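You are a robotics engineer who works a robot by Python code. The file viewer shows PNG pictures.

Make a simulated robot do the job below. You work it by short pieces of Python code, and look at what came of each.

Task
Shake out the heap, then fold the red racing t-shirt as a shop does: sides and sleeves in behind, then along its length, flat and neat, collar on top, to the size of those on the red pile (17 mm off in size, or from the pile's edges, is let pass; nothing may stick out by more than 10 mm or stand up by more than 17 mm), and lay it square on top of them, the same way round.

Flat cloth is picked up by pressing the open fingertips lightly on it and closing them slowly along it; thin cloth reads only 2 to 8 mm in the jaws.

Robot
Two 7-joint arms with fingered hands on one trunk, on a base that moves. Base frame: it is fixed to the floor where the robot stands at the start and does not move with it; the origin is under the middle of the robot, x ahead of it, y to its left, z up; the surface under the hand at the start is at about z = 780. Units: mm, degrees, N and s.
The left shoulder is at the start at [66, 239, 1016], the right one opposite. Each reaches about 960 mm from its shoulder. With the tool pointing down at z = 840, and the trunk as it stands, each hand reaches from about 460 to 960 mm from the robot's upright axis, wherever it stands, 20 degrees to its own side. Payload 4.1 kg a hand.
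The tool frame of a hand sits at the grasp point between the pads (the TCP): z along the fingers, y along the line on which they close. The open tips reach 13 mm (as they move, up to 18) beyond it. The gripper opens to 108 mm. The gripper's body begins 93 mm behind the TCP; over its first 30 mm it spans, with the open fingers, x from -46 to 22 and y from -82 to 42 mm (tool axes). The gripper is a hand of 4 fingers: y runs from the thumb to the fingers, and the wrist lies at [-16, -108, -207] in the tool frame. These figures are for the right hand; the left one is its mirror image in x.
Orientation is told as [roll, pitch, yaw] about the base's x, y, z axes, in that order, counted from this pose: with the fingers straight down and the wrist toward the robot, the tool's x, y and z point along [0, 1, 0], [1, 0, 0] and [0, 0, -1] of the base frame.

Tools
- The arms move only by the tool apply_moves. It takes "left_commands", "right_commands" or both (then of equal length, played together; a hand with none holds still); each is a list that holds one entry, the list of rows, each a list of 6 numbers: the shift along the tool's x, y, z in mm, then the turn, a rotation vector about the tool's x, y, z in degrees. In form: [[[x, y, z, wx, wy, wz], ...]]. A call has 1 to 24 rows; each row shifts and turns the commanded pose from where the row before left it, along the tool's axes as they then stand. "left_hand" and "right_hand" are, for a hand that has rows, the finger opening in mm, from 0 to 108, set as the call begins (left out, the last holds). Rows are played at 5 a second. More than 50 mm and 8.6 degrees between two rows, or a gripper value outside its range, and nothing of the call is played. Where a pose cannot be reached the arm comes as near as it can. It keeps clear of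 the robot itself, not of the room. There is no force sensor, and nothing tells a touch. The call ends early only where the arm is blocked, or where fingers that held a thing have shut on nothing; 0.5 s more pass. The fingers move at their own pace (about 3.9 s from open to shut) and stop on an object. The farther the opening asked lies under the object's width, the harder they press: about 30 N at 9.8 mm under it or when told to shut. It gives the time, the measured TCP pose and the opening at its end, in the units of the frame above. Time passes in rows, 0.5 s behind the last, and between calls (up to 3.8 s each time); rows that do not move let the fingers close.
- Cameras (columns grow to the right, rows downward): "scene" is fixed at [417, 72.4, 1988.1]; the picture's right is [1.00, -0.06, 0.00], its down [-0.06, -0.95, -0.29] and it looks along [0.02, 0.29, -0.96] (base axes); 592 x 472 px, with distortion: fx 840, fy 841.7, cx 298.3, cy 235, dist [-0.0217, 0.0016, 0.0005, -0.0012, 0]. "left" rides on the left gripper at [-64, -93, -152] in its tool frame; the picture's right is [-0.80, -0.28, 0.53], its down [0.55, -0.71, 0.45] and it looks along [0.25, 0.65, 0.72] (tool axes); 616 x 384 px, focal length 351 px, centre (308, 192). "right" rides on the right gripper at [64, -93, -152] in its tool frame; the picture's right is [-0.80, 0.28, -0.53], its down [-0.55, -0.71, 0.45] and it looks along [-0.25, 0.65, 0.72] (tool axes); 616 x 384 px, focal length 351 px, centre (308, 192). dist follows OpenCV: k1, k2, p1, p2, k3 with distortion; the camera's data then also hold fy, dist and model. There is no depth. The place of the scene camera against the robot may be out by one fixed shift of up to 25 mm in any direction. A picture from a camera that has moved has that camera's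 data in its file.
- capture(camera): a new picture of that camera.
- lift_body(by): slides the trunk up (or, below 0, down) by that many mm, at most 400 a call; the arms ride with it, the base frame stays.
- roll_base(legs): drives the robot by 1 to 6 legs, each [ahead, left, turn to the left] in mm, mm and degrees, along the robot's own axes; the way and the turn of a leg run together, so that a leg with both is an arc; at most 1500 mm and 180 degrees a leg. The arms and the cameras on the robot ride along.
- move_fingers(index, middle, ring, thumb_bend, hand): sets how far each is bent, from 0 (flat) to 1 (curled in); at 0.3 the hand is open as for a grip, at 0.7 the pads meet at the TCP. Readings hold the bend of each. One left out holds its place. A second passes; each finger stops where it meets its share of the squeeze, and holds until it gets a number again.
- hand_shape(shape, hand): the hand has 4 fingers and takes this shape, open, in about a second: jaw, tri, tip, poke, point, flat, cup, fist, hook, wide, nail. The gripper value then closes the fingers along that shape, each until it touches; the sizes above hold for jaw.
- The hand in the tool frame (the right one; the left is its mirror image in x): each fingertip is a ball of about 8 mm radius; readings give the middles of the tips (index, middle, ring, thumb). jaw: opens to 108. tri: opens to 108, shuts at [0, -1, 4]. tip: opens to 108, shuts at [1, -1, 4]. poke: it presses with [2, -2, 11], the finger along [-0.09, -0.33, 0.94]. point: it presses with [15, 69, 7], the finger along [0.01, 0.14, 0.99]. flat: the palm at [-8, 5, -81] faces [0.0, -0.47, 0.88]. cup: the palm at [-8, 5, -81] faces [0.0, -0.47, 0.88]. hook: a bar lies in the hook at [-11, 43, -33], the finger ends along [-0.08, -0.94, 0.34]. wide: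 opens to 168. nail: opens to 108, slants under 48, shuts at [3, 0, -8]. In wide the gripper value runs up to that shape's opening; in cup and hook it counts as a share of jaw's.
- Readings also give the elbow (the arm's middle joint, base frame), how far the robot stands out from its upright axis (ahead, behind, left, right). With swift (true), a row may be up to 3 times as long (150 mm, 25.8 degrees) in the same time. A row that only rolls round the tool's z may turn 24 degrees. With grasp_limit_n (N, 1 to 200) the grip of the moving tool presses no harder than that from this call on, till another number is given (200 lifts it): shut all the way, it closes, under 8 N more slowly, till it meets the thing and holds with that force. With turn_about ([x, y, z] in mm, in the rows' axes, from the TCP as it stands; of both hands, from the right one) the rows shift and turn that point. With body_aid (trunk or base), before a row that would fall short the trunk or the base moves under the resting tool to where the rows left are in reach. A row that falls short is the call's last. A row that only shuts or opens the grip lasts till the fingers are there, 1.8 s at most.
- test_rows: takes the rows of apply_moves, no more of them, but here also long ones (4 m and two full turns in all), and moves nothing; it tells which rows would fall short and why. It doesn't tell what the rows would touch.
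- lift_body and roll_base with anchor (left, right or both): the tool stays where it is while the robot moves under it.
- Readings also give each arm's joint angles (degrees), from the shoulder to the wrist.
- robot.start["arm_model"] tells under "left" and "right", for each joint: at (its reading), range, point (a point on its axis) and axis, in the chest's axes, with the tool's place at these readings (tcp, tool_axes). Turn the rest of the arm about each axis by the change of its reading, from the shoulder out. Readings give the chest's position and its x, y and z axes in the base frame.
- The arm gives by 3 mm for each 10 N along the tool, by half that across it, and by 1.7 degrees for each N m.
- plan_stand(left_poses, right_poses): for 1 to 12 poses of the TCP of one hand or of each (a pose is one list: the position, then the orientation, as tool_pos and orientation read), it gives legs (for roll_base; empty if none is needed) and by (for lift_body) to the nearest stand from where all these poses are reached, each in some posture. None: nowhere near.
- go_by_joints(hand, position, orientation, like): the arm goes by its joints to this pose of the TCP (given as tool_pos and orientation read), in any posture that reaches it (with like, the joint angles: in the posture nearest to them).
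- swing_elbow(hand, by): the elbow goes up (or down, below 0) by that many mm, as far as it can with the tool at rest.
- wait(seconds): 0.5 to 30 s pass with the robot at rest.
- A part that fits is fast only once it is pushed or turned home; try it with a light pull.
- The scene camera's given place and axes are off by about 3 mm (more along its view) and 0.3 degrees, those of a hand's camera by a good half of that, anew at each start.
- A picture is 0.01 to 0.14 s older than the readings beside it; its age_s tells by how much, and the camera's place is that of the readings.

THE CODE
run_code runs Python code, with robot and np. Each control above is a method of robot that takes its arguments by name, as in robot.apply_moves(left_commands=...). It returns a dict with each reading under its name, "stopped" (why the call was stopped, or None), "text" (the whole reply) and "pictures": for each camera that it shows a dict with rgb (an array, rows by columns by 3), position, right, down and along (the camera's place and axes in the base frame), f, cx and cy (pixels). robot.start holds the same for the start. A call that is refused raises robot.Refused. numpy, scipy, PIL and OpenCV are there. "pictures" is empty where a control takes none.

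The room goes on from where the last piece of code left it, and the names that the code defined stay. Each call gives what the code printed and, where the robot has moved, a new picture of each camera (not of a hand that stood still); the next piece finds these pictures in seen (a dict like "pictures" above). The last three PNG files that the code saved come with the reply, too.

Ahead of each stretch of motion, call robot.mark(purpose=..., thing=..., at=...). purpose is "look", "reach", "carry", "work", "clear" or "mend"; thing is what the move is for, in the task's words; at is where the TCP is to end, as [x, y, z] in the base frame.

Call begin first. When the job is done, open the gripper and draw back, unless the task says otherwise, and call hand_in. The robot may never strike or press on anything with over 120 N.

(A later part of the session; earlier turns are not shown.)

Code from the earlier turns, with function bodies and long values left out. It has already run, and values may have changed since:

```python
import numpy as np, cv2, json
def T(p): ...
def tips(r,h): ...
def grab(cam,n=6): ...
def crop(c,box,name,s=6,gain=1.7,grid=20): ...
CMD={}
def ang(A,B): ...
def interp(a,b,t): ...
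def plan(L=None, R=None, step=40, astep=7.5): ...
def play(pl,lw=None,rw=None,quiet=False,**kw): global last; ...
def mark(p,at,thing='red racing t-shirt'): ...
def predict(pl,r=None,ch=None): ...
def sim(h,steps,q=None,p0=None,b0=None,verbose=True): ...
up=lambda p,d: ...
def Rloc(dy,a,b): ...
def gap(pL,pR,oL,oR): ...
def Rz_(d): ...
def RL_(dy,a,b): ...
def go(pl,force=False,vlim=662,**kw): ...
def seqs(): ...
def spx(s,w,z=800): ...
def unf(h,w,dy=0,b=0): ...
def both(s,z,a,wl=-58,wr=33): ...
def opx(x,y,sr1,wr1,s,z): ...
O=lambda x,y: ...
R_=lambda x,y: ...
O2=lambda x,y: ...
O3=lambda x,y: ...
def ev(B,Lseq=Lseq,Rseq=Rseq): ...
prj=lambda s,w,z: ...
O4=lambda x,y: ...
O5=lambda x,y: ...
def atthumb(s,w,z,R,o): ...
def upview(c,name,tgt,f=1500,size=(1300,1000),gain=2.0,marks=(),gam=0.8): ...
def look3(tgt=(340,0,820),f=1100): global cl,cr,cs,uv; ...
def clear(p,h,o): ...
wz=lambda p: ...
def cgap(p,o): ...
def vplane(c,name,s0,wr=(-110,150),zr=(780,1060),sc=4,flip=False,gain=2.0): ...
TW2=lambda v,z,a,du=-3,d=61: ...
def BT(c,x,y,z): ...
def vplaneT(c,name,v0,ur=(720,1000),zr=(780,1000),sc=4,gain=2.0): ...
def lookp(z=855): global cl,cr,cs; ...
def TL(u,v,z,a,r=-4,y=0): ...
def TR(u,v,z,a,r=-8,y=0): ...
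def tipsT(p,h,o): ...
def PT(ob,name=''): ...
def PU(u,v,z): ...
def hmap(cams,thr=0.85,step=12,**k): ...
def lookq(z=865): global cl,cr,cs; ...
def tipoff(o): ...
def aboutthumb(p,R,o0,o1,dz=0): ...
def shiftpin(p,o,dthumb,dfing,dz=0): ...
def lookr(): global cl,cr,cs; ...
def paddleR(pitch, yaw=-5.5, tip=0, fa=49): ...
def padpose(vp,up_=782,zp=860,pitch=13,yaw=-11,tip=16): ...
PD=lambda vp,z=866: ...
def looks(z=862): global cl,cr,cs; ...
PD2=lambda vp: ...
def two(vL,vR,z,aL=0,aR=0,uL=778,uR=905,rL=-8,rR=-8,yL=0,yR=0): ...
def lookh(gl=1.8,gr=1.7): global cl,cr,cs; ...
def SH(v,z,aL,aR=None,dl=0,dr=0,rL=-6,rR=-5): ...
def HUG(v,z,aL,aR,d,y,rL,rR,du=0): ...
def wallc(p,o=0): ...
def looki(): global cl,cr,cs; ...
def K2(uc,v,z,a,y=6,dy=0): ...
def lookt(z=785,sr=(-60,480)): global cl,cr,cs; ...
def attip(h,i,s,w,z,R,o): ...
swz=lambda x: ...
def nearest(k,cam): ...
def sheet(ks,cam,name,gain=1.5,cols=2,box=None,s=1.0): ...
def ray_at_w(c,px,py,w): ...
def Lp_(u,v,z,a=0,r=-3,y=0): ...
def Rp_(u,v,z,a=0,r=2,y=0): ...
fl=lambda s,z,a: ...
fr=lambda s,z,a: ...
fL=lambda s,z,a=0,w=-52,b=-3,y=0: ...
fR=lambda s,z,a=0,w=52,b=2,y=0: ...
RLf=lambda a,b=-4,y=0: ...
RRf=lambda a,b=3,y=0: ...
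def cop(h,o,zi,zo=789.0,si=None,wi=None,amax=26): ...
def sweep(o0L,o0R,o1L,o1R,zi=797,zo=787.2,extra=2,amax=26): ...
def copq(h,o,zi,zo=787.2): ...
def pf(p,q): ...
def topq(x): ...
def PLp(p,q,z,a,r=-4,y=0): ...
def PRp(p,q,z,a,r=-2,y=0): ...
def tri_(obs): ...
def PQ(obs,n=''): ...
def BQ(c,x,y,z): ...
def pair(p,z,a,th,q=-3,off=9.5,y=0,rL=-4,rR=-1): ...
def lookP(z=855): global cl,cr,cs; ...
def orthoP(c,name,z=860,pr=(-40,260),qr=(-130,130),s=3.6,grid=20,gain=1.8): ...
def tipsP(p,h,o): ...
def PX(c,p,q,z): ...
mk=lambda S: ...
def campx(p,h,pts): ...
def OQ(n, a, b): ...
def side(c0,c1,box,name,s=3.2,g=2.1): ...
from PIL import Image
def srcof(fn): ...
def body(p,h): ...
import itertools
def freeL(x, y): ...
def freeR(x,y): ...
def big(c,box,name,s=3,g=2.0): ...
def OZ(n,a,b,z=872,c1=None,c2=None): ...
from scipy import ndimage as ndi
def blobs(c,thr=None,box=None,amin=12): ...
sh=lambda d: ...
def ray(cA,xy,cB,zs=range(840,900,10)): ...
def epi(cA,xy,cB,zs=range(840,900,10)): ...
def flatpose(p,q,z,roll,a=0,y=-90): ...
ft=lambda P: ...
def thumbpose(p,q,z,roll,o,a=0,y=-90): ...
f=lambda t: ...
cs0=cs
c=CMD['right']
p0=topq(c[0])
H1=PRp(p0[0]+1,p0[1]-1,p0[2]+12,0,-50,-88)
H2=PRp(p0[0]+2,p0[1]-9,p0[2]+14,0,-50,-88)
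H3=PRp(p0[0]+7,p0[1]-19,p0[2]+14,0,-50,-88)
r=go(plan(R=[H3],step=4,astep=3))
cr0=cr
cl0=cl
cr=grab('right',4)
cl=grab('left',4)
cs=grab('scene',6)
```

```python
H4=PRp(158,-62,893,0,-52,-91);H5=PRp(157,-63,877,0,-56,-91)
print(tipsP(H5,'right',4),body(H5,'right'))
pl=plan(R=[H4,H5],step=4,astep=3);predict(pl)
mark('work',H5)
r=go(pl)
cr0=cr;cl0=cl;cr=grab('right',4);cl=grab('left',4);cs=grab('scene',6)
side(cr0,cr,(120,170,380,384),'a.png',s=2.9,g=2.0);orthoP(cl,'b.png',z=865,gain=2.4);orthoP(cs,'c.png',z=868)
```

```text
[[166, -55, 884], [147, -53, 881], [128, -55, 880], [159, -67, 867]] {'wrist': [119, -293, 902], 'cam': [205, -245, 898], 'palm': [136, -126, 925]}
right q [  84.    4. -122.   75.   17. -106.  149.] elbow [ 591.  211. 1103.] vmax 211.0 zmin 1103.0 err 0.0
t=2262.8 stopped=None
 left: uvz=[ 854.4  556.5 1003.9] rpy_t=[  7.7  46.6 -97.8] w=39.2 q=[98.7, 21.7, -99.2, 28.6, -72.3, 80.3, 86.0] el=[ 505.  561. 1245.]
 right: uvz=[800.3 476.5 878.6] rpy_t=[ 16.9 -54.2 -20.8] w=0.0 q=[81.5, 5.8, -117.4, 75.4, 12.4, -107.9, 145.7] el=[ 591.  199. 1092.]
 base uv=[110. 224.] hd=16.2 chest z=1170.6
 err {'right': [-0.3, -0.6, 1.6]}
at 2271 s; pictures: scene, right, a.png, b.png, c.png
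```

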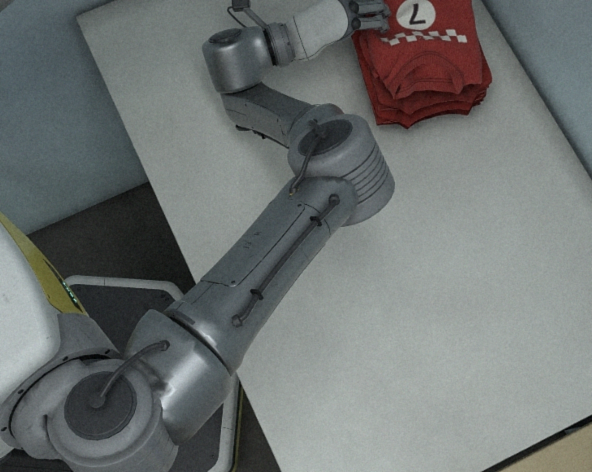

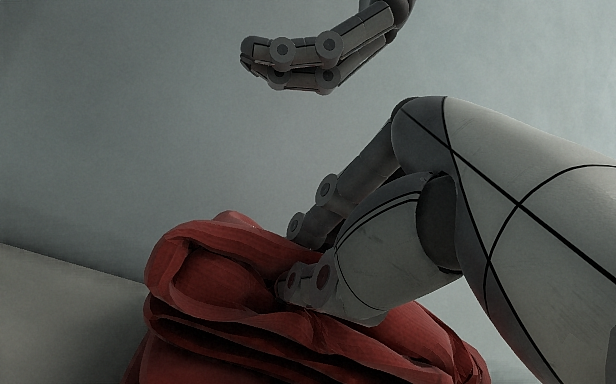

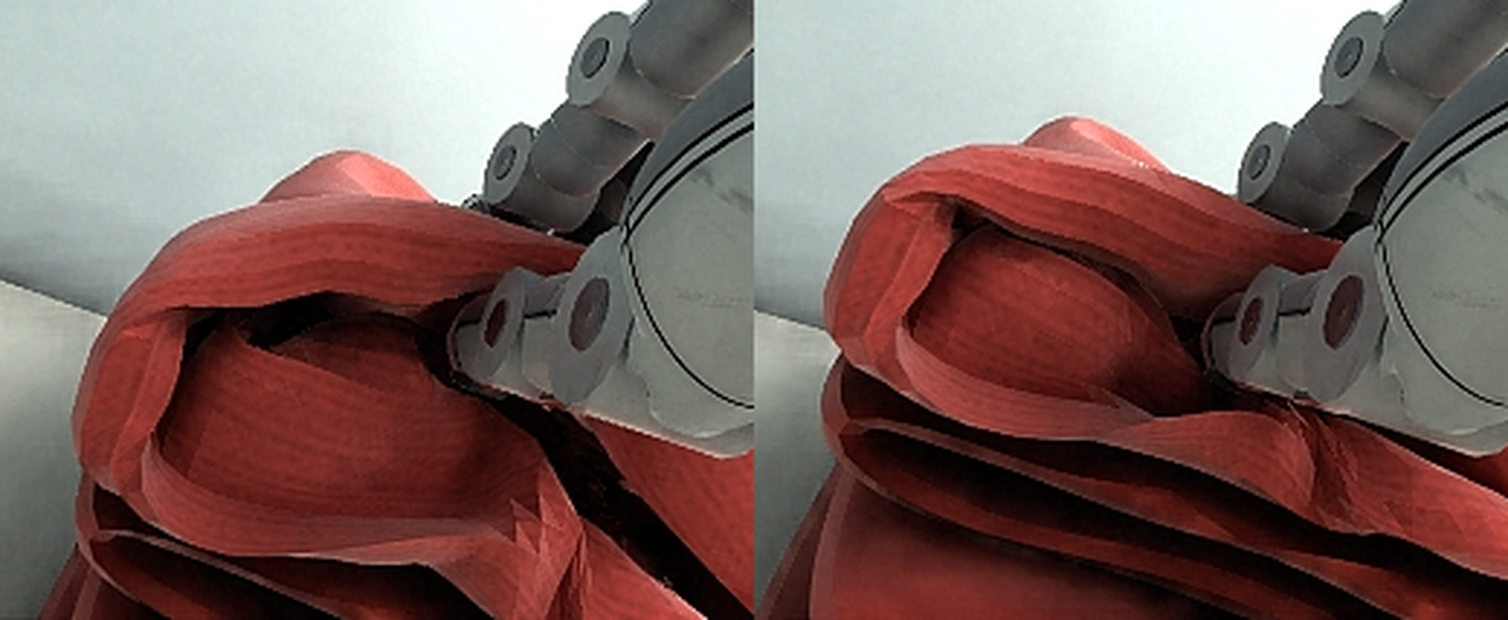

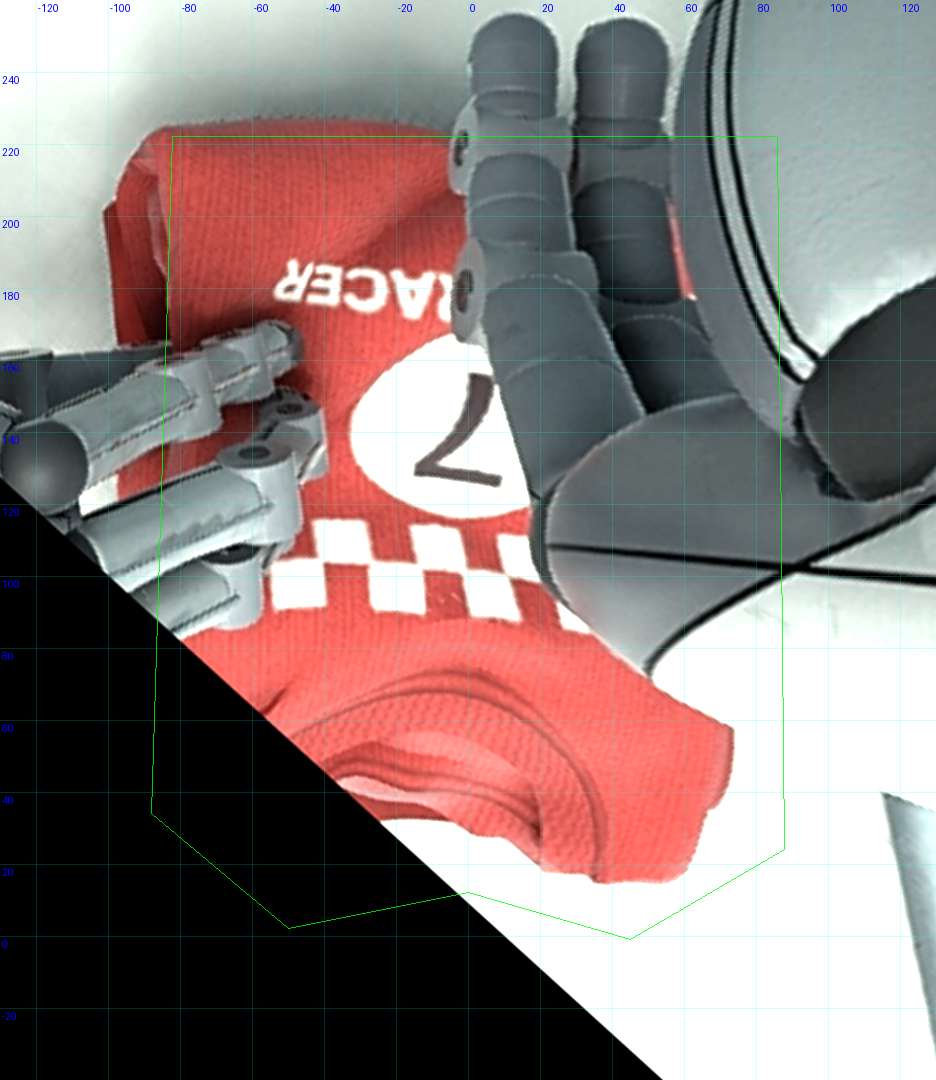

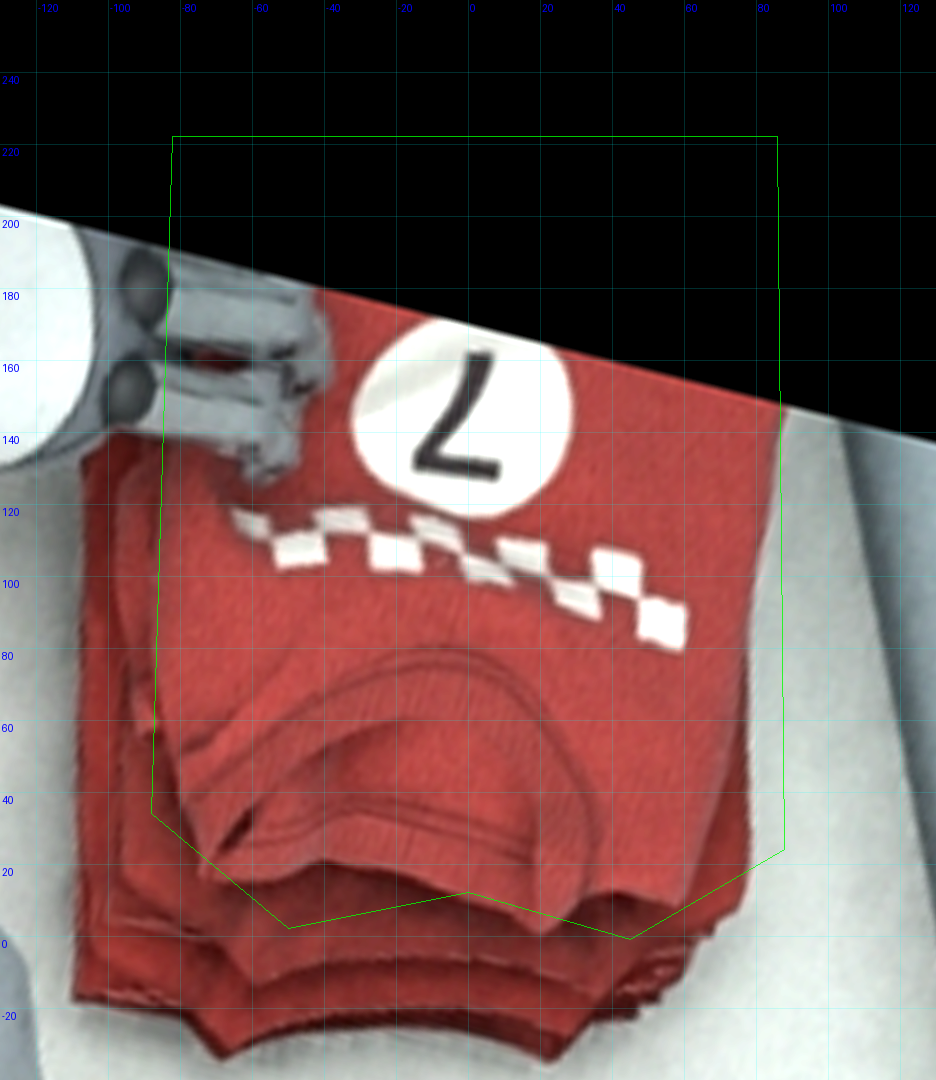

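```python
c=CMD['right'];sh=lambda d:(c[0]+c[1]@np.array(d,float),c[1])
mark('clear',PRp(140,-120,930,0,-35,-88))
r=play({'right':[sh([0,2*i,0]) for i in range(1,6)]+[sh([0,10,0])]*2},rw=28,quiet=True)
p1=topq(CMD['right'][0]);print(p1,r['right_gripper_width'],[topq(x) for x in tips(r,'right')])
pl=plan(R=[PRp(p1[0],p1[1]-36,p1[2]+3,0,-55,-91),PRp(p1[0]-5,p1[1]-55,p1[2]+20,0,-48,-88),PRp(110,-135,950,0,-25,-82)],step=[7,12,22],astep=6);predict(pl)
r=go(pl)
cr=grab('right',4);cl=grab('left',4);cs=grab('scene',6)
big(cr,(0,60,420,384),'a.png',s=3);orthoP(cl,'b.png',z=865,gain=2.4);orthoP(cs,'c.png',z=865)
```

```text
[156.0, -57.2, 885.1] 30.6 [[161.8, -41.5, 902.8], [145.4, -40.7, 900.2], [125.3, -42.6, 899.6], [157.6, -67.9, 865.5]]
right q [  89.   23.  -97.  109.   32. -105.  128.] elbow [ 638.  121. 1178.] vmax 203.0 zmin 1093.0 err 0.0
t=2276.9 stopped=None
 left: uvz=[ 854.3  556.  1004. ] rpy_t=[  7.7  46.7 -97.8] w=39.2 q=[98.7, 21.7, -99.2, 28.6, -72.3, 80.3, 85.9] el=[ 505.  561. 1245.]
 right: uvz=[720.7 443.2 951.2] rpy_t=[  1.4 -24.9  -3.2] w=30.6 q=[88.6, 23.3, -96.9, 110.1, 31.6, -105.6, 128.5] el=[ 635.  118. 1181.]
 base uv=[110. 224.] hd=16.2 chest z=1170.4
 err {'right': [-0.3, -1.5, 1.2]}
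at 2277 s; pictures: scene, right, a.png, b.png, c.png
```

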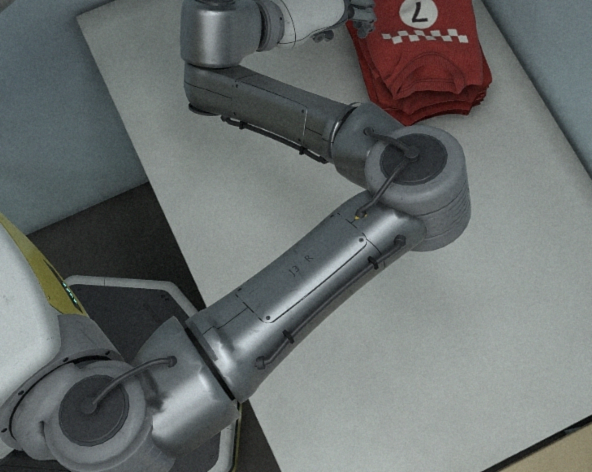

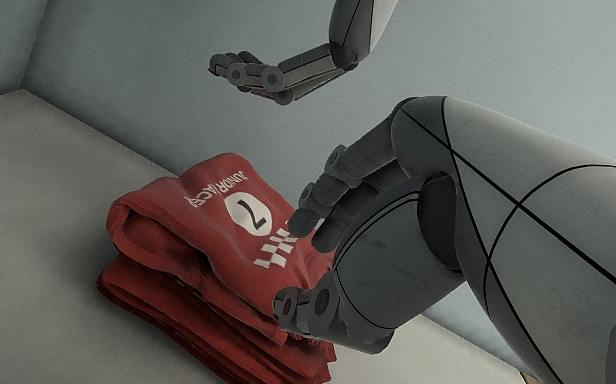

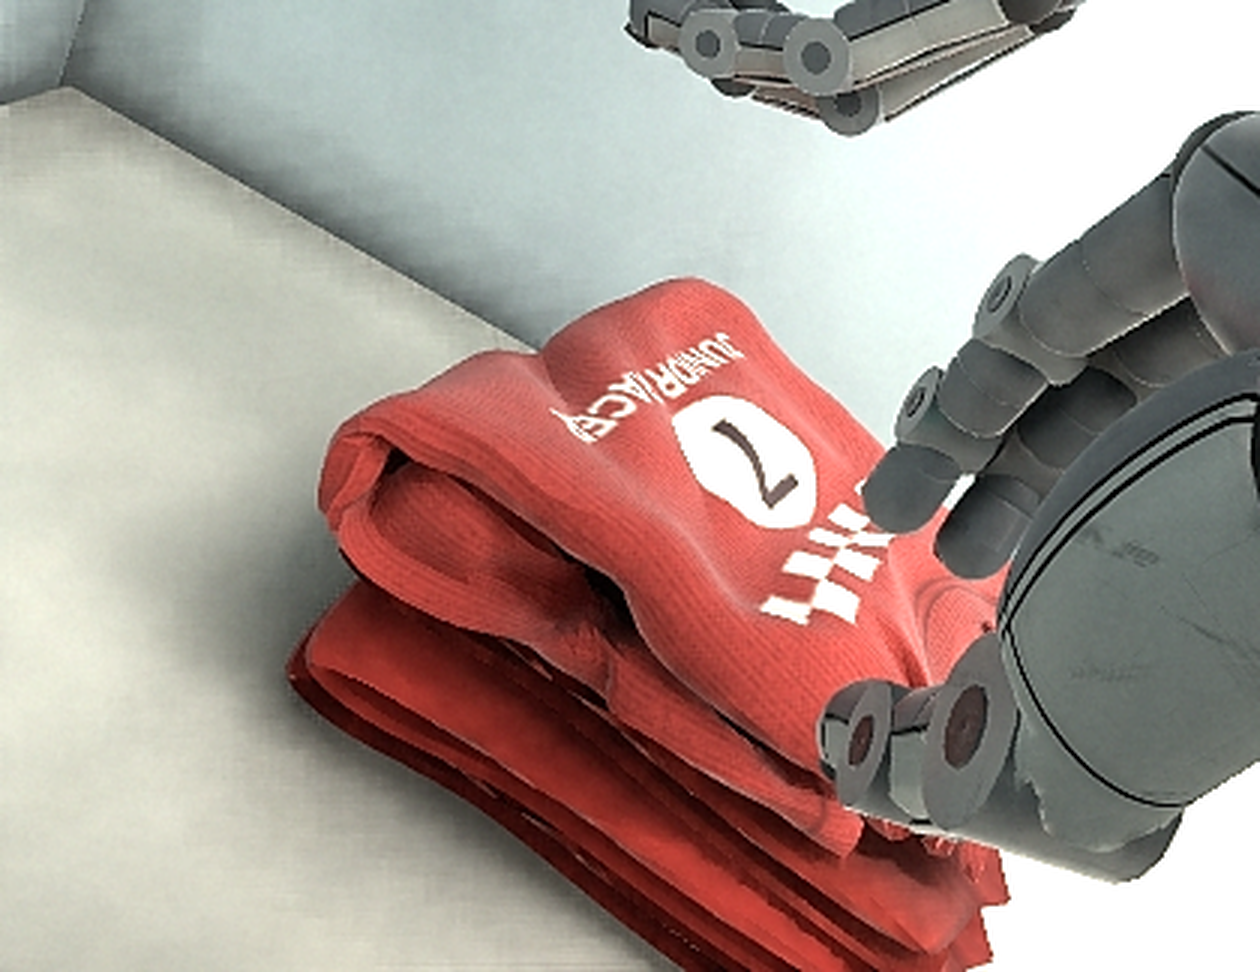

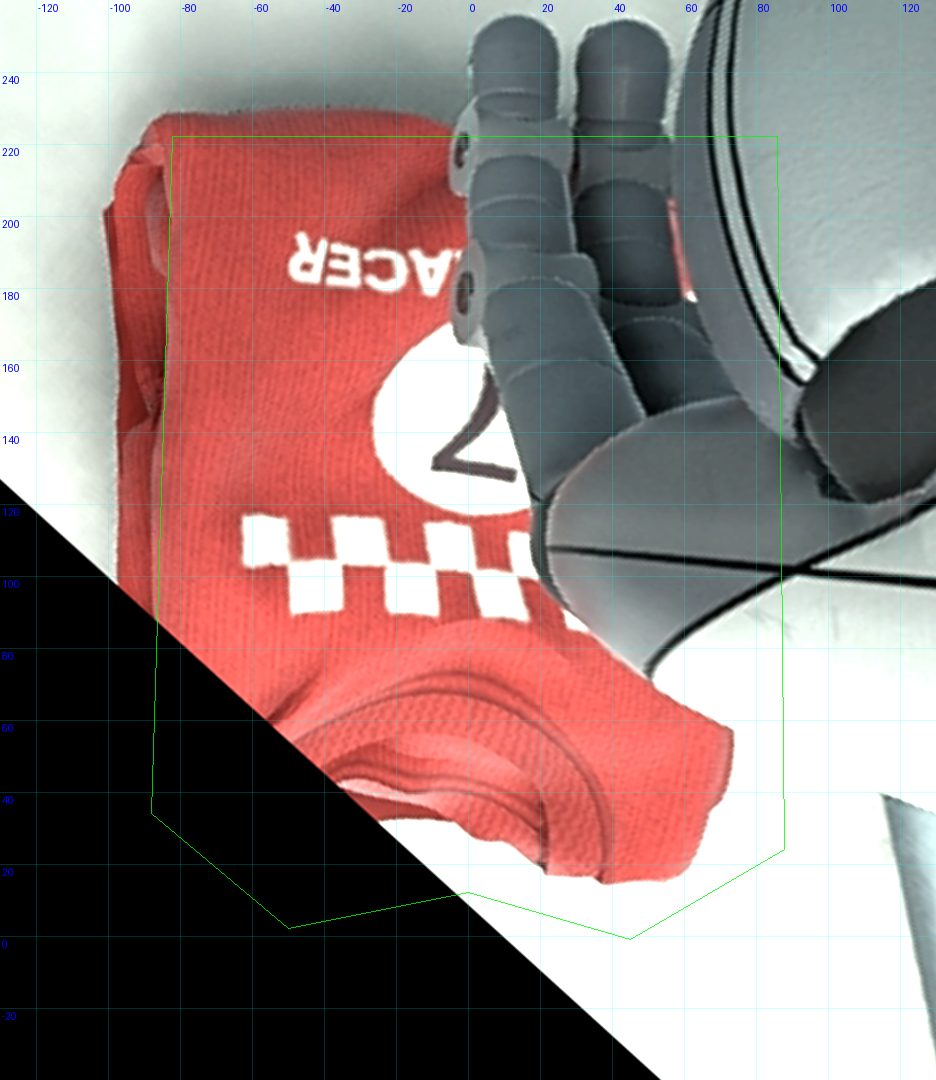

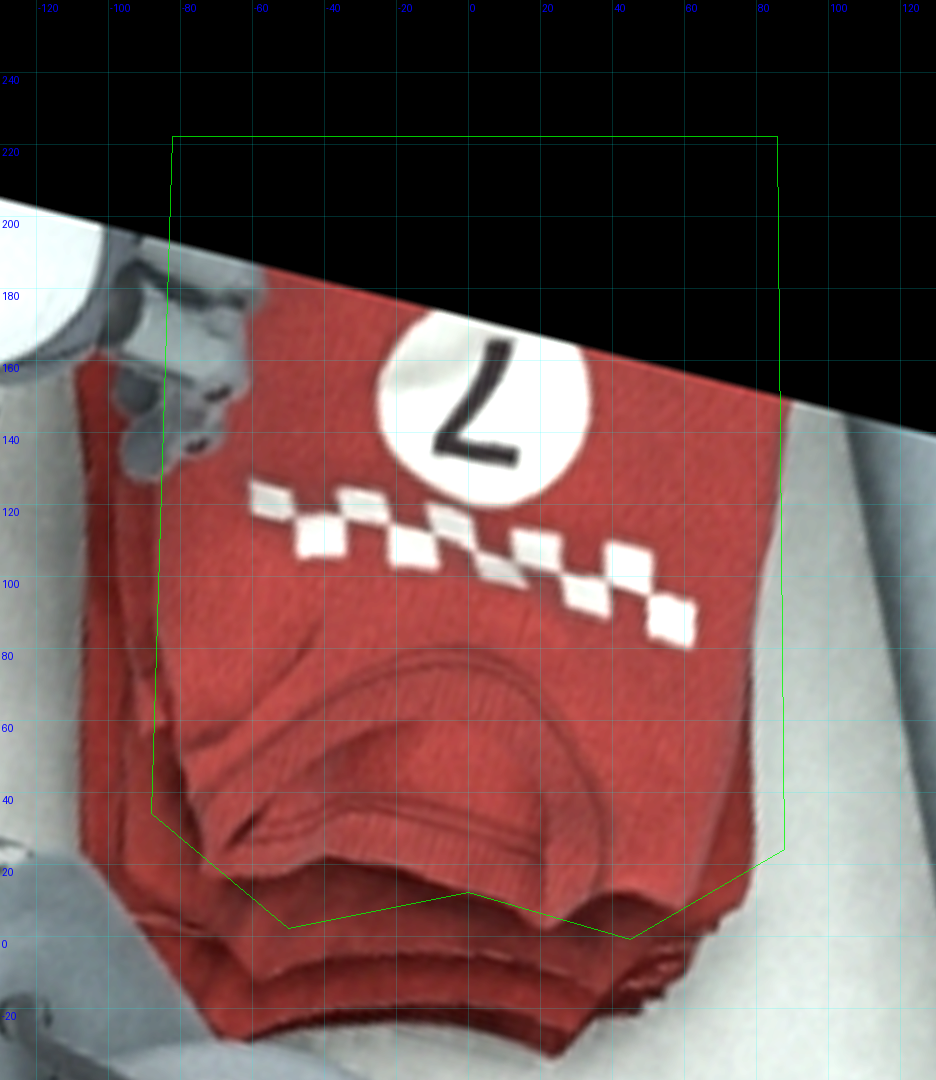

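```python
crA=cr
crop(cr,(90,135,310,300),'a.png',s=5.5,gain=2.0,grid=10)
for n,xy in dict(top=(228,153),c2=(245,160),dent=(182,177),e3=(260,178),fold2=(200,163)).items(): print(n,[BQ(cr,*xy,z) for z in (860,870,880,890)])
pts2=[(200,95,870),(215,40,865),(225,0,865),(150,90,860),(20,65,860),(225,-85,870)]
res=[]
for p_,q_,z_,a,r_,y in itertools.product((160,200,240),(40,80),(960,1000),(-40,-20),(-45,-30),(-40,-20,0)):
    p=PLp(p_,q_,z_,a,r_,y);px=campx(p,'left',pts2);n=sum(freeL(*x) for x in px[:4])
    if n>=4: res.append(((p_,q_,z_,a,r_,y),body(p,'left')['cam'],px))
print(len(res))
for x in res[:12]:
    q,rs=sim('left',[(PLp(*x[0]),None)],verbose=False);print(x,np.round(rs[0]))
for x in [(190,80,875,0,-25,-70),(205,70,875,0,-25,-70),(205,75,870,-10,-15,-60),(205,75,870,0,-15,-80)]:
    p=PRp(*x);print(x,body(p,'right'));sim('right',[(up(p,70),None),(p,None)])
```

```text
top [[208.9, 114.1], [205.7, 92.9], [202.5, 71.7], [199.3, 50.5]]
c2 [[188.0, 127.4], [186.0, 105.6], [183.9, 83.7], [181.8, 61.8]]
dent [[217.1, 8.3], [213.5, -7.3], [209.9, -23.0], [206.3, -38.6]]
e3 [[158.5, 110.6], [158.0, 89.6], [157.4, 68.6], [156.9, 47.6]]
fold2 [[218.6, 51.6], [214.9, 33.7], [211.2, 15.8], [207.5, -2.1]]
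29
((160, 40, 960, -20, -45, 0), [187, -119, 1060], [(405, 280), (472, 261), (535, 243), (373, 221), (287, 93), (721, 137)]) [  0. 640.  32.]
((160, 40, 1000, -40, -45, 0), [134, -115, 1106], [(390, 214), (449, 191), (502, 171), (355, 169), (257, 52), (641, 83)]) [  0. 582.  33.]
((160, 40, 1000, -20, -45, -20), [196, -94, 1129], [(411, 250), (460, 208), (503, 173), (367, 211), (264, 126), (591, 50)]) [  0. 600.  29.]
((160, 40, 1000, -20, -45, 0), [187, -119, 1100], [(432, 256), (497, 234), (556, 214), (401, 203), (319, 85), (722, 113)]) [  0. 641.  31.]
((160, 40, 1000, -20, -30, -20), [199, -60, 1156], [(392, 290), (444, 250), (486, 218), (353, 248), (262, 154), (566, 115)]) [  3. 542.   0.]
((160, 40, 1000, -20, -30, 0), [187, -90, 1135], [(401, 287), (466, 268), (521, 252), (375, 234), (312, 113), (660, 174)]) [  0. 574.  25.]
((160, 80, 960, -40, -45, 0), [134, -75, 1066], [(405, 222), (482, 193), (555, 168), (363, 166), (242, 21), (787, 39)]) [  0. 552.  27.]
((160, 80, 960, -20, -45, -20), [196, -54, 1089], [(418, 240), (481, 187), (538, 138), (366, 194), (244, 95), (673, -43)]) [  0. 551.  18.]
((160, 80, 960, -20, -45, 0), [187, -79, 1060], [(437, 256), (520, 229), (604, 202), (399, 193), (302, 53), (895, 35)]) [  0. 590.  27.]
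((160, 80, 960, -20, -30, -20), [199, -20, 1116], [(405, 272), (470, 222), (524, 180), (358, 224), (252, 117), (633, 41)]) [ 34. 514.   0.]
((160, 80, 960, -20, -30, 0), [187, -50, 1095], [(414, 281), (497, 258), (573, 235), (383, 218), (307, 78), (786, 119)]) [  9. 536.   0.]
((160, 80, 1000, -40, -45, 0), [134, -75, 1106], [(420, 191), (491, 161), (556, 135), (381, 141), (274, 10), (747, 14)]) [  0. 551.  27.]
(190, 80, 875, 0, -25, -70) {'wrist': [123, -92, 1019], 'cam': [208, -83, 970], 'palm': [178, 53, 951]}
  r [947. 482. 945.] q [  89.   19. -103.   63.   33.  -60.  101.] el [ 626.  149. 1172.] vmax 149 marg 18 err 0.0
  r [947. 482. 875.] q [  83.   14. -105.   55.   29.  -56.  105.] el [ 616.  162. 1125.] vmax 162 marg 37 err 0.0
(205, 70, 875, 0, -25, -70) {'wrist': [138, -102, 1019], 'cam': [223, -93, 970], 'palm': [193, 43, 951]}
  r [940. 499. 945.] q [  89.   16. -102.   60.   34.  -60.  101.] el [ 620.  165. 1170.] vmax 165 marg 18 err 0.0
  r [940. 499. 875.] q [  84.   12. -105.   53.   30.  -56.  104.] el [ 609.  178. 1122.] vmax 178 marg 35 err 0.0
(205, 75, 870, -10, -15, -60) {'wrist': [96, -52, 1033], 'cam': [183, -68, 992], 'palm': [183, 65, 948]}
  r [945. 498. 940.] q [ 88.  22. -99.  63.  40. -43.  92.] el [ 633.  124. 1173.] vmax 124 marg 20 err 0.0
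  r [945. 498. 870.] q [  82.   18. -100.   56.   34.  -39.   96.] el [ 624.  136. 1124.] vmax 136 marg 41 err 0.0
(205, 75, 870, 0, -15, -80) {'wrist': [161, -78, 1042], 'cam': [245, -63, 993], 'palm': [194, 61, 950]}
  r [945. 498. 940.] q [ 89.  11. -96.  48.  47. -63.  94.] el [ 605.  198. 1160.] vmax 198 marg 17 err 0.0
  r [945. 498. 870.] q [  84.    5. -100.   40.   45.  -57.   95.] el [ 588.  214. 1113.] vmax 214 marg 28 err 0.0
at 2277 s; pictures: a.png
```

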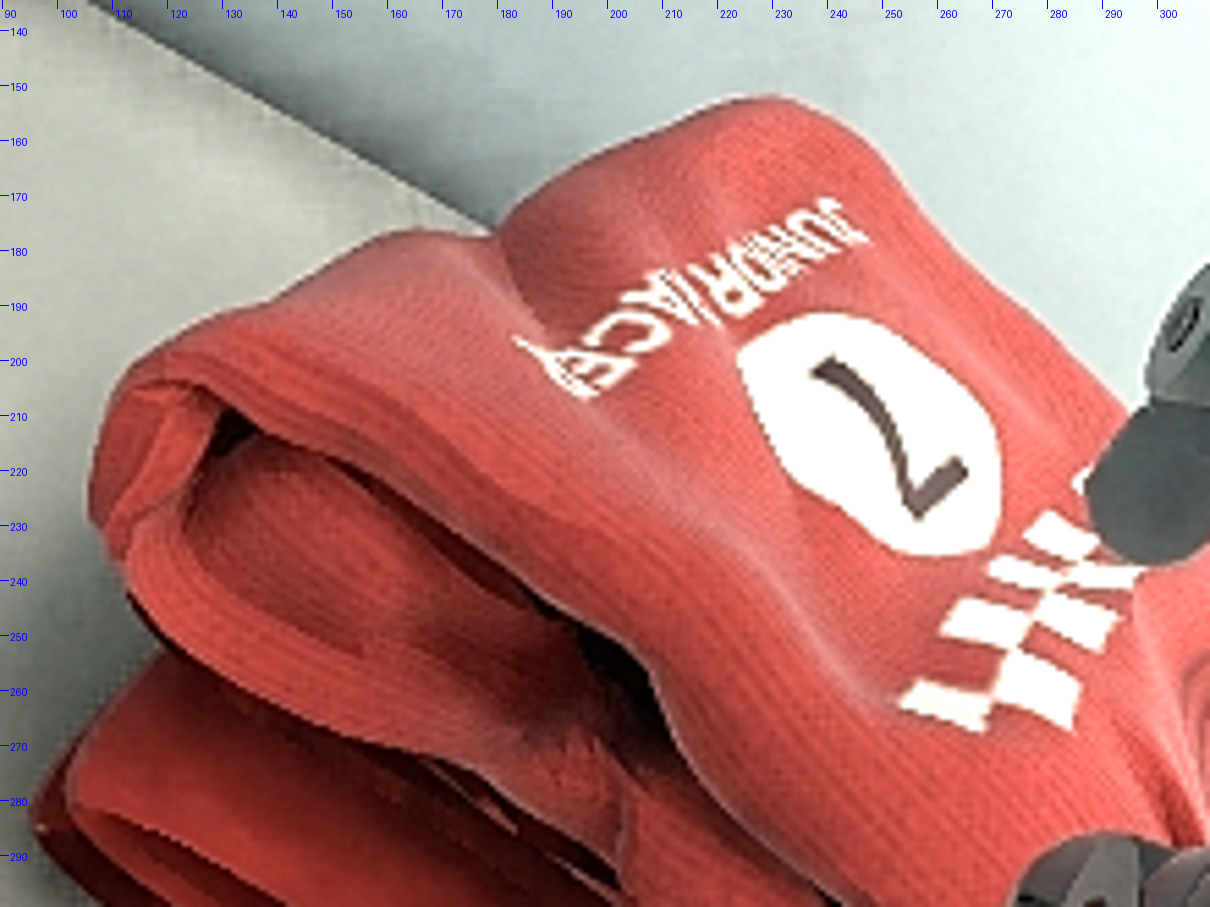

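```python
Rs=[PRp(150,20,950,-5,-15,-80),PRp(185,76,915,-10,-5,-80),PRp(185,78,868,-10,-3,-80),PRp(205,64,872,-10,-5,-80)]
print([body(p,'right') for p in Rs]);sim('right',[(p,None) for p in Rs])
res=[]
for x in itertools.product((280,320,350),(-120,-70,-20),(980,1040,1100),(-55,-45),(-15,-35),(0,-20)):
    p=PLp(*x);g=min(gap(p,q_,40,44)[0] for q_ in Rs)
    if g>35: res.append((np.linalg.norm(p[0]-CMD['left'][0])+ang(p[1],CMD['left'][1])*3,x,g))
res.sort();k=0
for d,x,g in res[:40]:
    q,rs=sim('left',[(PLp(*x),None)],verbose=False)
    if rs[0][0]<1 and rs[0][1]<645 and rs[0][2]>8:
        p=PLp(*x);print(round(d),x,g,np.round(rs[0]),body(p,'left')['cam'],campx(p,'left',[(200,90,870),(225,0,865),(225,-90,860),(120,-95,855)]));k+=1
    if k>8: break
```

```text
[{'wrist': [90, -129, 1120], 'cam': [178, -117, 1078], 'palm': [132, 7, 1028]}, {'wrist': [113, -38, 1106], 'cam': [203, -35, 1068], 'palm': [163, 78, 994]}, {'wrist': [114, -29, 1064], 'cam': [204, -28, 1024], 'palm': [164, 83, 946]}, {'wrist': [133, -50, 1063], 'cam': [223, -47, 1024], 'palm': [183, 66, 950]}]
  r [881. 454. 950.] q [ 88.  27. -94.  82.  39. -73. 110.] el [ 640.   98. 1183.] vmax 106 marg 19 err 0.0
  r [942. 478. 915.] q [ 85.  18. -90.  55.  53. -57.  93.] el [ 624.  149. 1153.] vmax 149 marg 41 err 0.0
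  r [944. 478. 868.] q [ 82.  14. -91.  48.  54. -53.  90.] el [ 615.  165. 1125.] vmax 165 marg 37 err 0.0
  r [934. 500. 872.] q [ 83.  12. -92.  47.  52. -53.  93.] el [ 608.  179. 1124.] vmax 179 marg 35 err 0.0
152 (350, -70, 1100, -45, -15, 0) 48 [  0. 613.  24.] [305, -152, 1265] [(185, 151), (248, 122), (306, 71), (252, -9)]
182 (350, -70, 1100, -55, -15, 0) 41 [  0. 602.  25.] [276, -146, 1257] [(146, 129), (215, 97), (276, 42), (212, -51)]
211 (350, -20, 1100, -45, -35, -20) 38 [  0. 602.  24.] [311, -123, 1254] [(186, 155), (235, 100), (272, 22), (186, -39)]
211 (350, -20, 1100, -55, -35, 0) 36 [  0. 634.  30.] [280, -148, 1221] [(202, 71), (265, 21), (324, -65), (231, -178)]
228 (350, -70, 1100, -55, -35, -20) 38 [  0. 641.  31.] [282, -168, 1247] [(128, 175), (179, 121), (215, 47), (118, -22)]
233 (350, -120, 1100, -45, -15, -20) 59 [  0. 633.  19.] [315, -167, 1280] [(114, 258), (174, 213), (220, 154), (154, 96)]
244 (350, -120, 1100, -55, -15, -20) 49 [  0. 618.  21.] [284, -161, 1272] [(65, 246), (134, 197), (184, 134), (106, 67)]
at 2277 s; pictures: none, as the robot has not moved
```

```python
LP=PLp(348,-72,1098,-45,-15,0)
Ra=PRp(135,30,955,-8,-10,-72)
pl=plan(L=[interp(CMD['left'],LP,0.75),LP],R=[PRp(110,-80,960,-3,-20,-78),Ra],step=28,astep=6);predict(pl)
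print(min(gap(a,b,40,40)[0] for a,b in zip(pl['left'],pl['right'])),campx(Ra,'right',[(200,90,870),(225,0,865),(150,88,860)]))
mark('reach',Rs[2])
r=go(pl,rw=44)
cr=grab('right',4);cl=grab('left',4);cs=grab('scene',6);crB=cr
orthoP(cr,'a.png',z=872);big(cr,(0,100,360,384),'b.png',s=3.4);orthoP(cl,'c.png',z=865,gain=2.4)
```

```text
left q [103.  34. -98.  31. -72.  86.  76.] elbow [ 476.  624. 1294.] vmax 624.0 zmin 1251.0 err 0.0
right q [ 87.  32. -92.  85.  42. -64. 102.] elbow [ 649.   59. 1192.] vmax 111.0 zmin 1181.0 err 0.0
57 [(227, 221), (107, 269), (266, 269)]
t=2280.1 stopped=None
 left: uvz=[ 828.2  667.8 1098.6] rpy_t=[  7.7  46.7 -97.8] w=39.2 q=[102.7, 34.7, -98.1, 32.2, -71.9, 85.8, 77.3] el=[ 471.  628. 1300.]
 right: uvz=[888.1 436.7 956.7] rpy_t=[  6.8 -10.7   6.2] w=44.3 q=[86.8, 32.8, -91.3, 86.0, 41.0, -64.5, 101.7] el=[ 646.   55. 1195.]
 base uv=[110. 224.] hd=16.2 chest z=1175.1
 err {'left': [-0.1, 1.4, 0.6], 'right': [0.4, -1.1, 1.7]}
at 2280 s; pictures: scene, right, left, a.png, b.png, c.png
```

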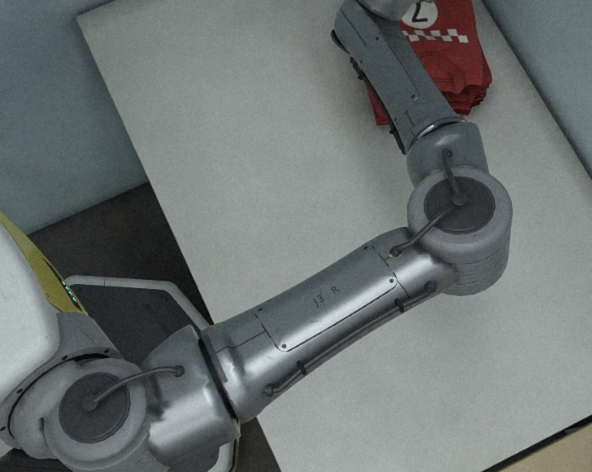

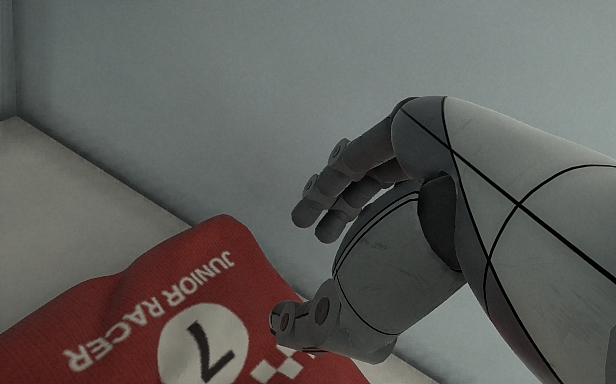

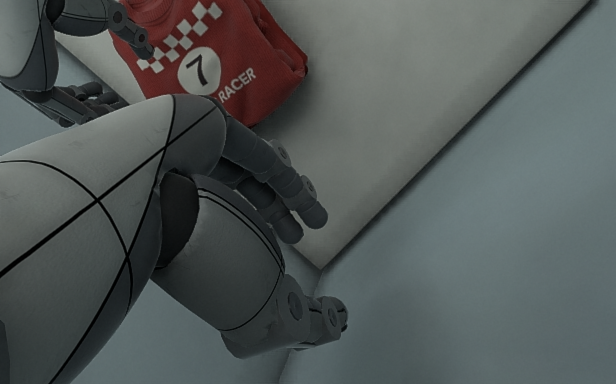

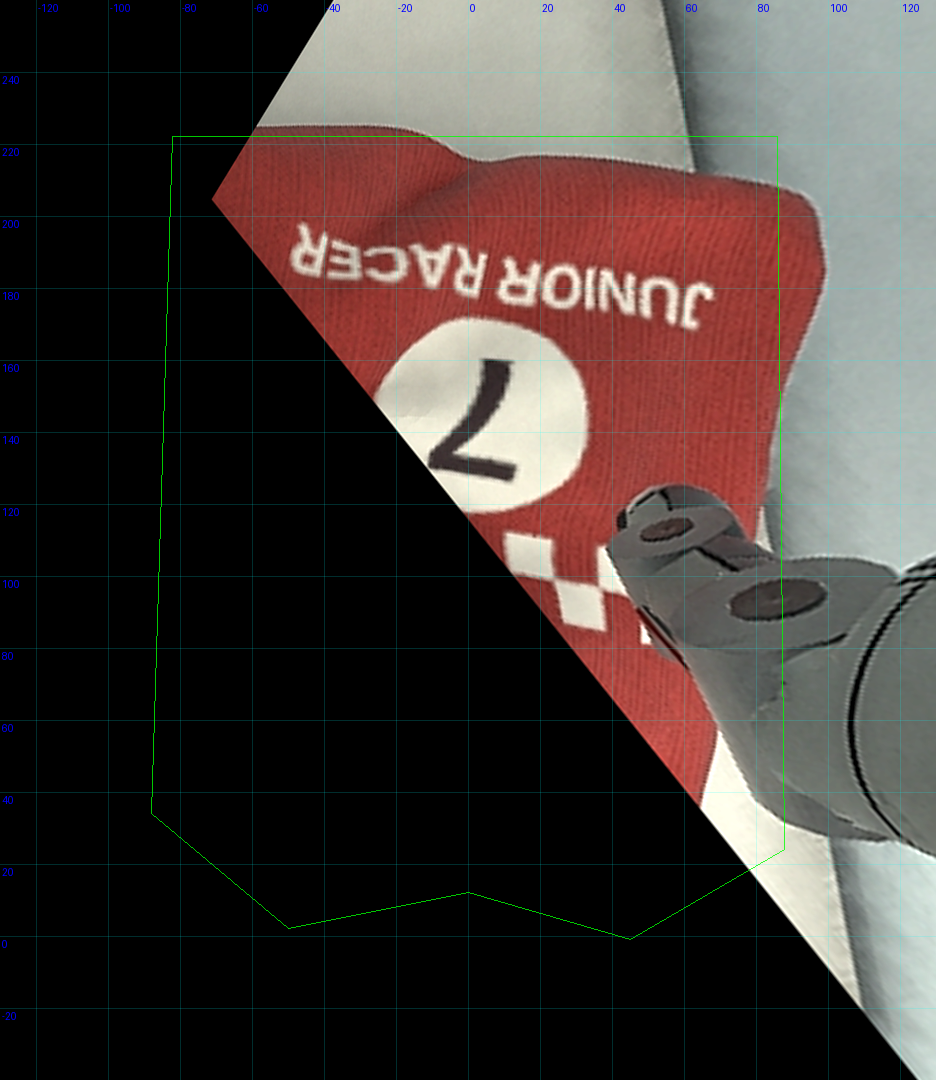

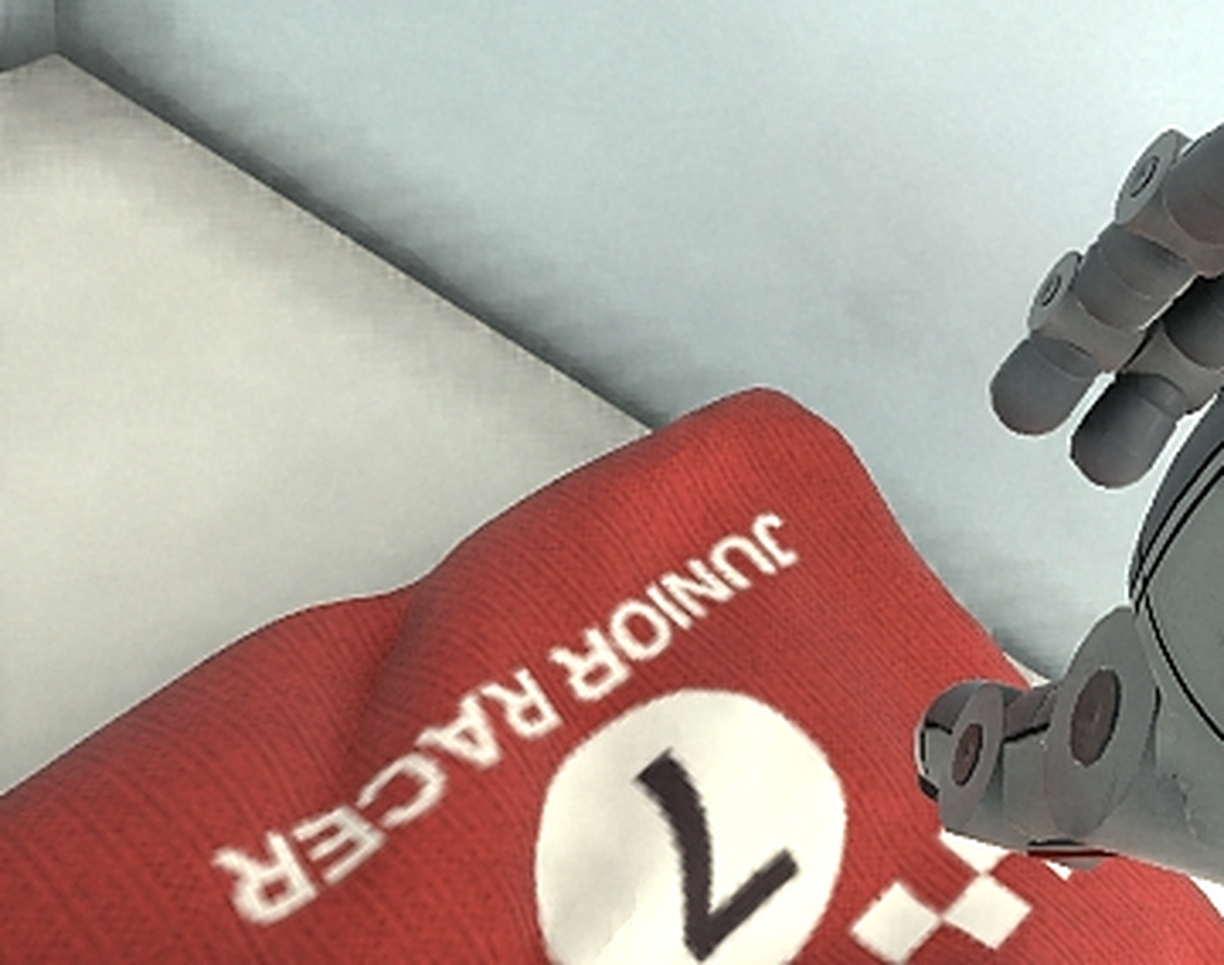

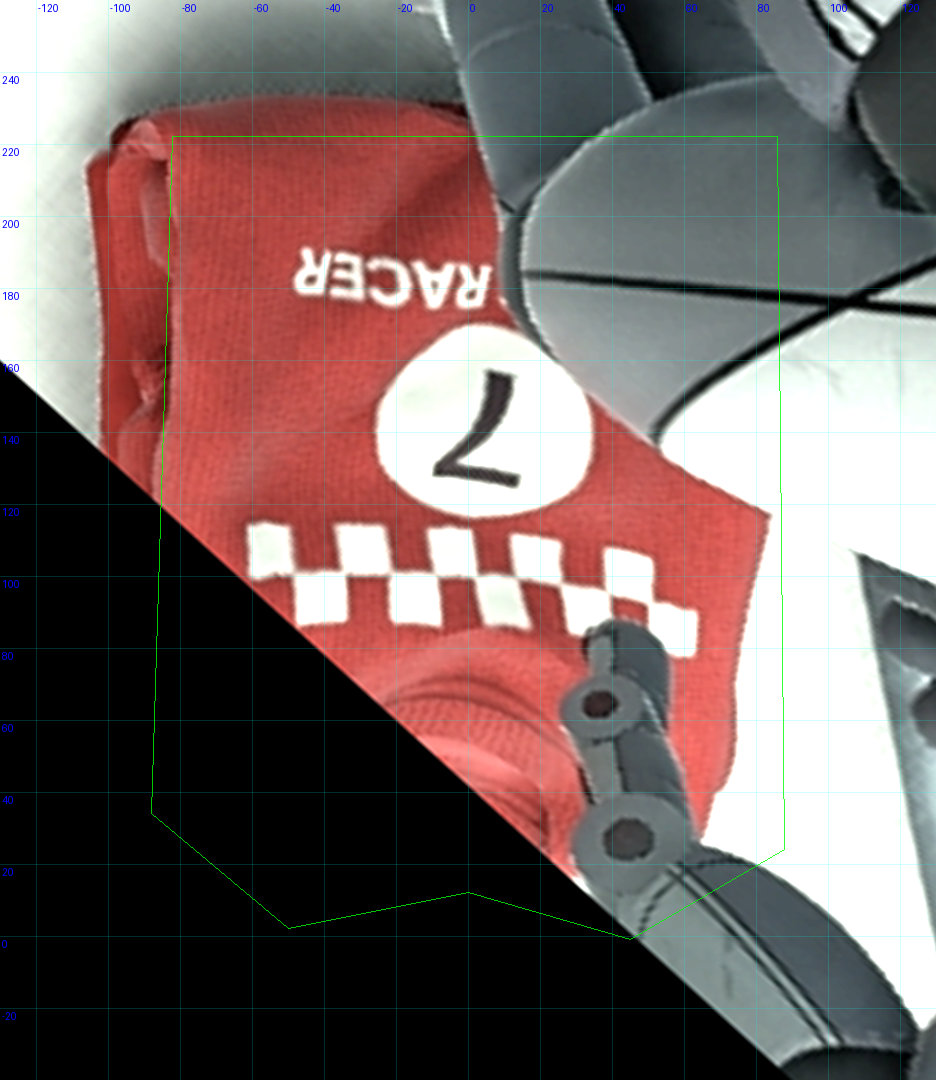

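```python
PQ([(crA,229,152.5),(crB,224,214.5)],'corner top');PQ([(crA,248,162),(crB,247,227.5)],'corner side');PQ([(crA,181,177),(crB,123,271)],'dent')
PQ([(crA,242,171),(crB,229,252)],'J');PQ([(crA,256.5,228),(crB,206,381)],'7 corner');PQ([(crA,238.5,201),(crB,192,325)],'7 foot');PQ([(crA,264,219),(crB,232,353)],'7 end')
PQ([(crA,262,180),(crB,271,266)],'edge')
f=lambda t:(260-t[1]/3.6,t[0]/3.6-130)
for n,a,b in (('sq1',(270,550),(260,263.5)),('sq2',(321,597),(278,260)),('sq3',(362,547),(270,248)),('sq4',(414,600),(285,246.5)),('sq5',(452,550),(277,238))): PQ([(cl,*PX(cl,*f(a),865)),(crA,*b)],n)
```

```text
corner top [205.0, 94.4, 870.5] [[0.2, 0.2], [-0.2, -0.3]]
corner side [181.8, 96.6, 874.5] [[-0.5, -0.6], [0.8, 0.8]]
dent [218.7, 9.9, 858.5] [[-0.3, -0.4], [0.5, 0.5]]
J [177.8, 66.2, 874.9] [[0.2, 0.1], [-0.2, -0.2]]
7 corner [130.8, -11.2, 874.5] [[0.0, 0.0], [0.0, -0.1]]
7 foot [159.3, 6.0, 876.5] [[0.2, 0.1], [-0.2, -0.3]]
7 end [128.9, 11.4, 873.7] [[0.1, 0.1], [-0.1, -0.2]]
edge [150.7, 85.8, 871.2] [[2.7, 2.0], [-3.7, -3.3]]
sq1 [114.0, -58.4, 878.9] [[-0.1, -0.1], [-0.1, -0.0]]
sq2 [102.7, -45.6, 882.5] [[-0.6, -0.4], [-0.7, -0.1]]
sq3 [113.3, -33.2, 878.9] [[-1.2, -0.8], [-1.6, -0.1]]
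sq4 [101.3, -20.5, 881.5] [[-0.6, -0.4], [-0.7, -0.1]]
sq5 [110.8, -7.8, 875.6] [[-1.3, -0.8], [-1.5, -0.1]]
at 2280 s; pictures: none, as the robot has not moved
```

```python
X=PQ([(crA,23,89),(crB,17,116)],'table corner');print(T(X))
def stretch(c,box,s=5):
    x0,y0,x1,y1=box;g=c['rgb'][y0:y1,x0:x1].astype(float).mean(2);g=ndi.gaussian_filter(g,1.0);lo,hi=np.percentile(g,[1,80]);return cv2.resize(np.clip((g-lo)/(hi-lo),0,1)*255,None,fx=s,fy=s,interpolation=cv2.INTER_CUBIC)
Image.fromarray(np.clip(np.hstack([stretch(crA,(0,0,80,140),6),stretch(crB,(0,0,80,140),6),stretch(cl,(270,244,350,384),6)]),0,255).astype(np.uint8)).save('a.png')
print(srcof('spheres'))
```

```text
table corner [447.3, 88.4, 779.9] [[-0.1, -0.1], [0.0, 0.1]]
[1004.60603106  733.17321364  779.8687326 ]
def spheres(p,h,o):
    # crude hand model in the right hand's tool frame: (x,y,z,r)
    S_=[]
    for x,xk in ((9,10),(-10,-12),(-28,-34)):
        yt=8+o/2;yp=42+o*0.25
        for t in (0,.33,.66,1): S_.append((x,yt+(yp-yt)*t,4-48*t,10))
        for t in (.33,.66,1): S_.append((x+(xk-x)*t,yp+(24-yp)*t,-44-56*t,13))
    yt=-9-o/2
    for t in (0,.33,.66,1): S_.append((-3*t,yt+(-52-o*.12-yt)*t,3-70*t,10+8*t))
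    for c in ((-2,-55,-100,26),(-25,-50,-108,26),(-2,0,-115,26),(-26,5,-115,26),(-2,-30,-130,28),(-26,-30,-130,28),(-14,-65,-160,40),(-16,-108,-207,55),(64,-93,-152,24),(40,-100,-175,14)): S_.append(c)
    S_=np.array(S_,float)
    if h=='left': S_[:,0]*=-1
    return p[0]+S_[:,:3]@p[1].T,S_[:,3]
at 2280 s; pictures: a.png
```

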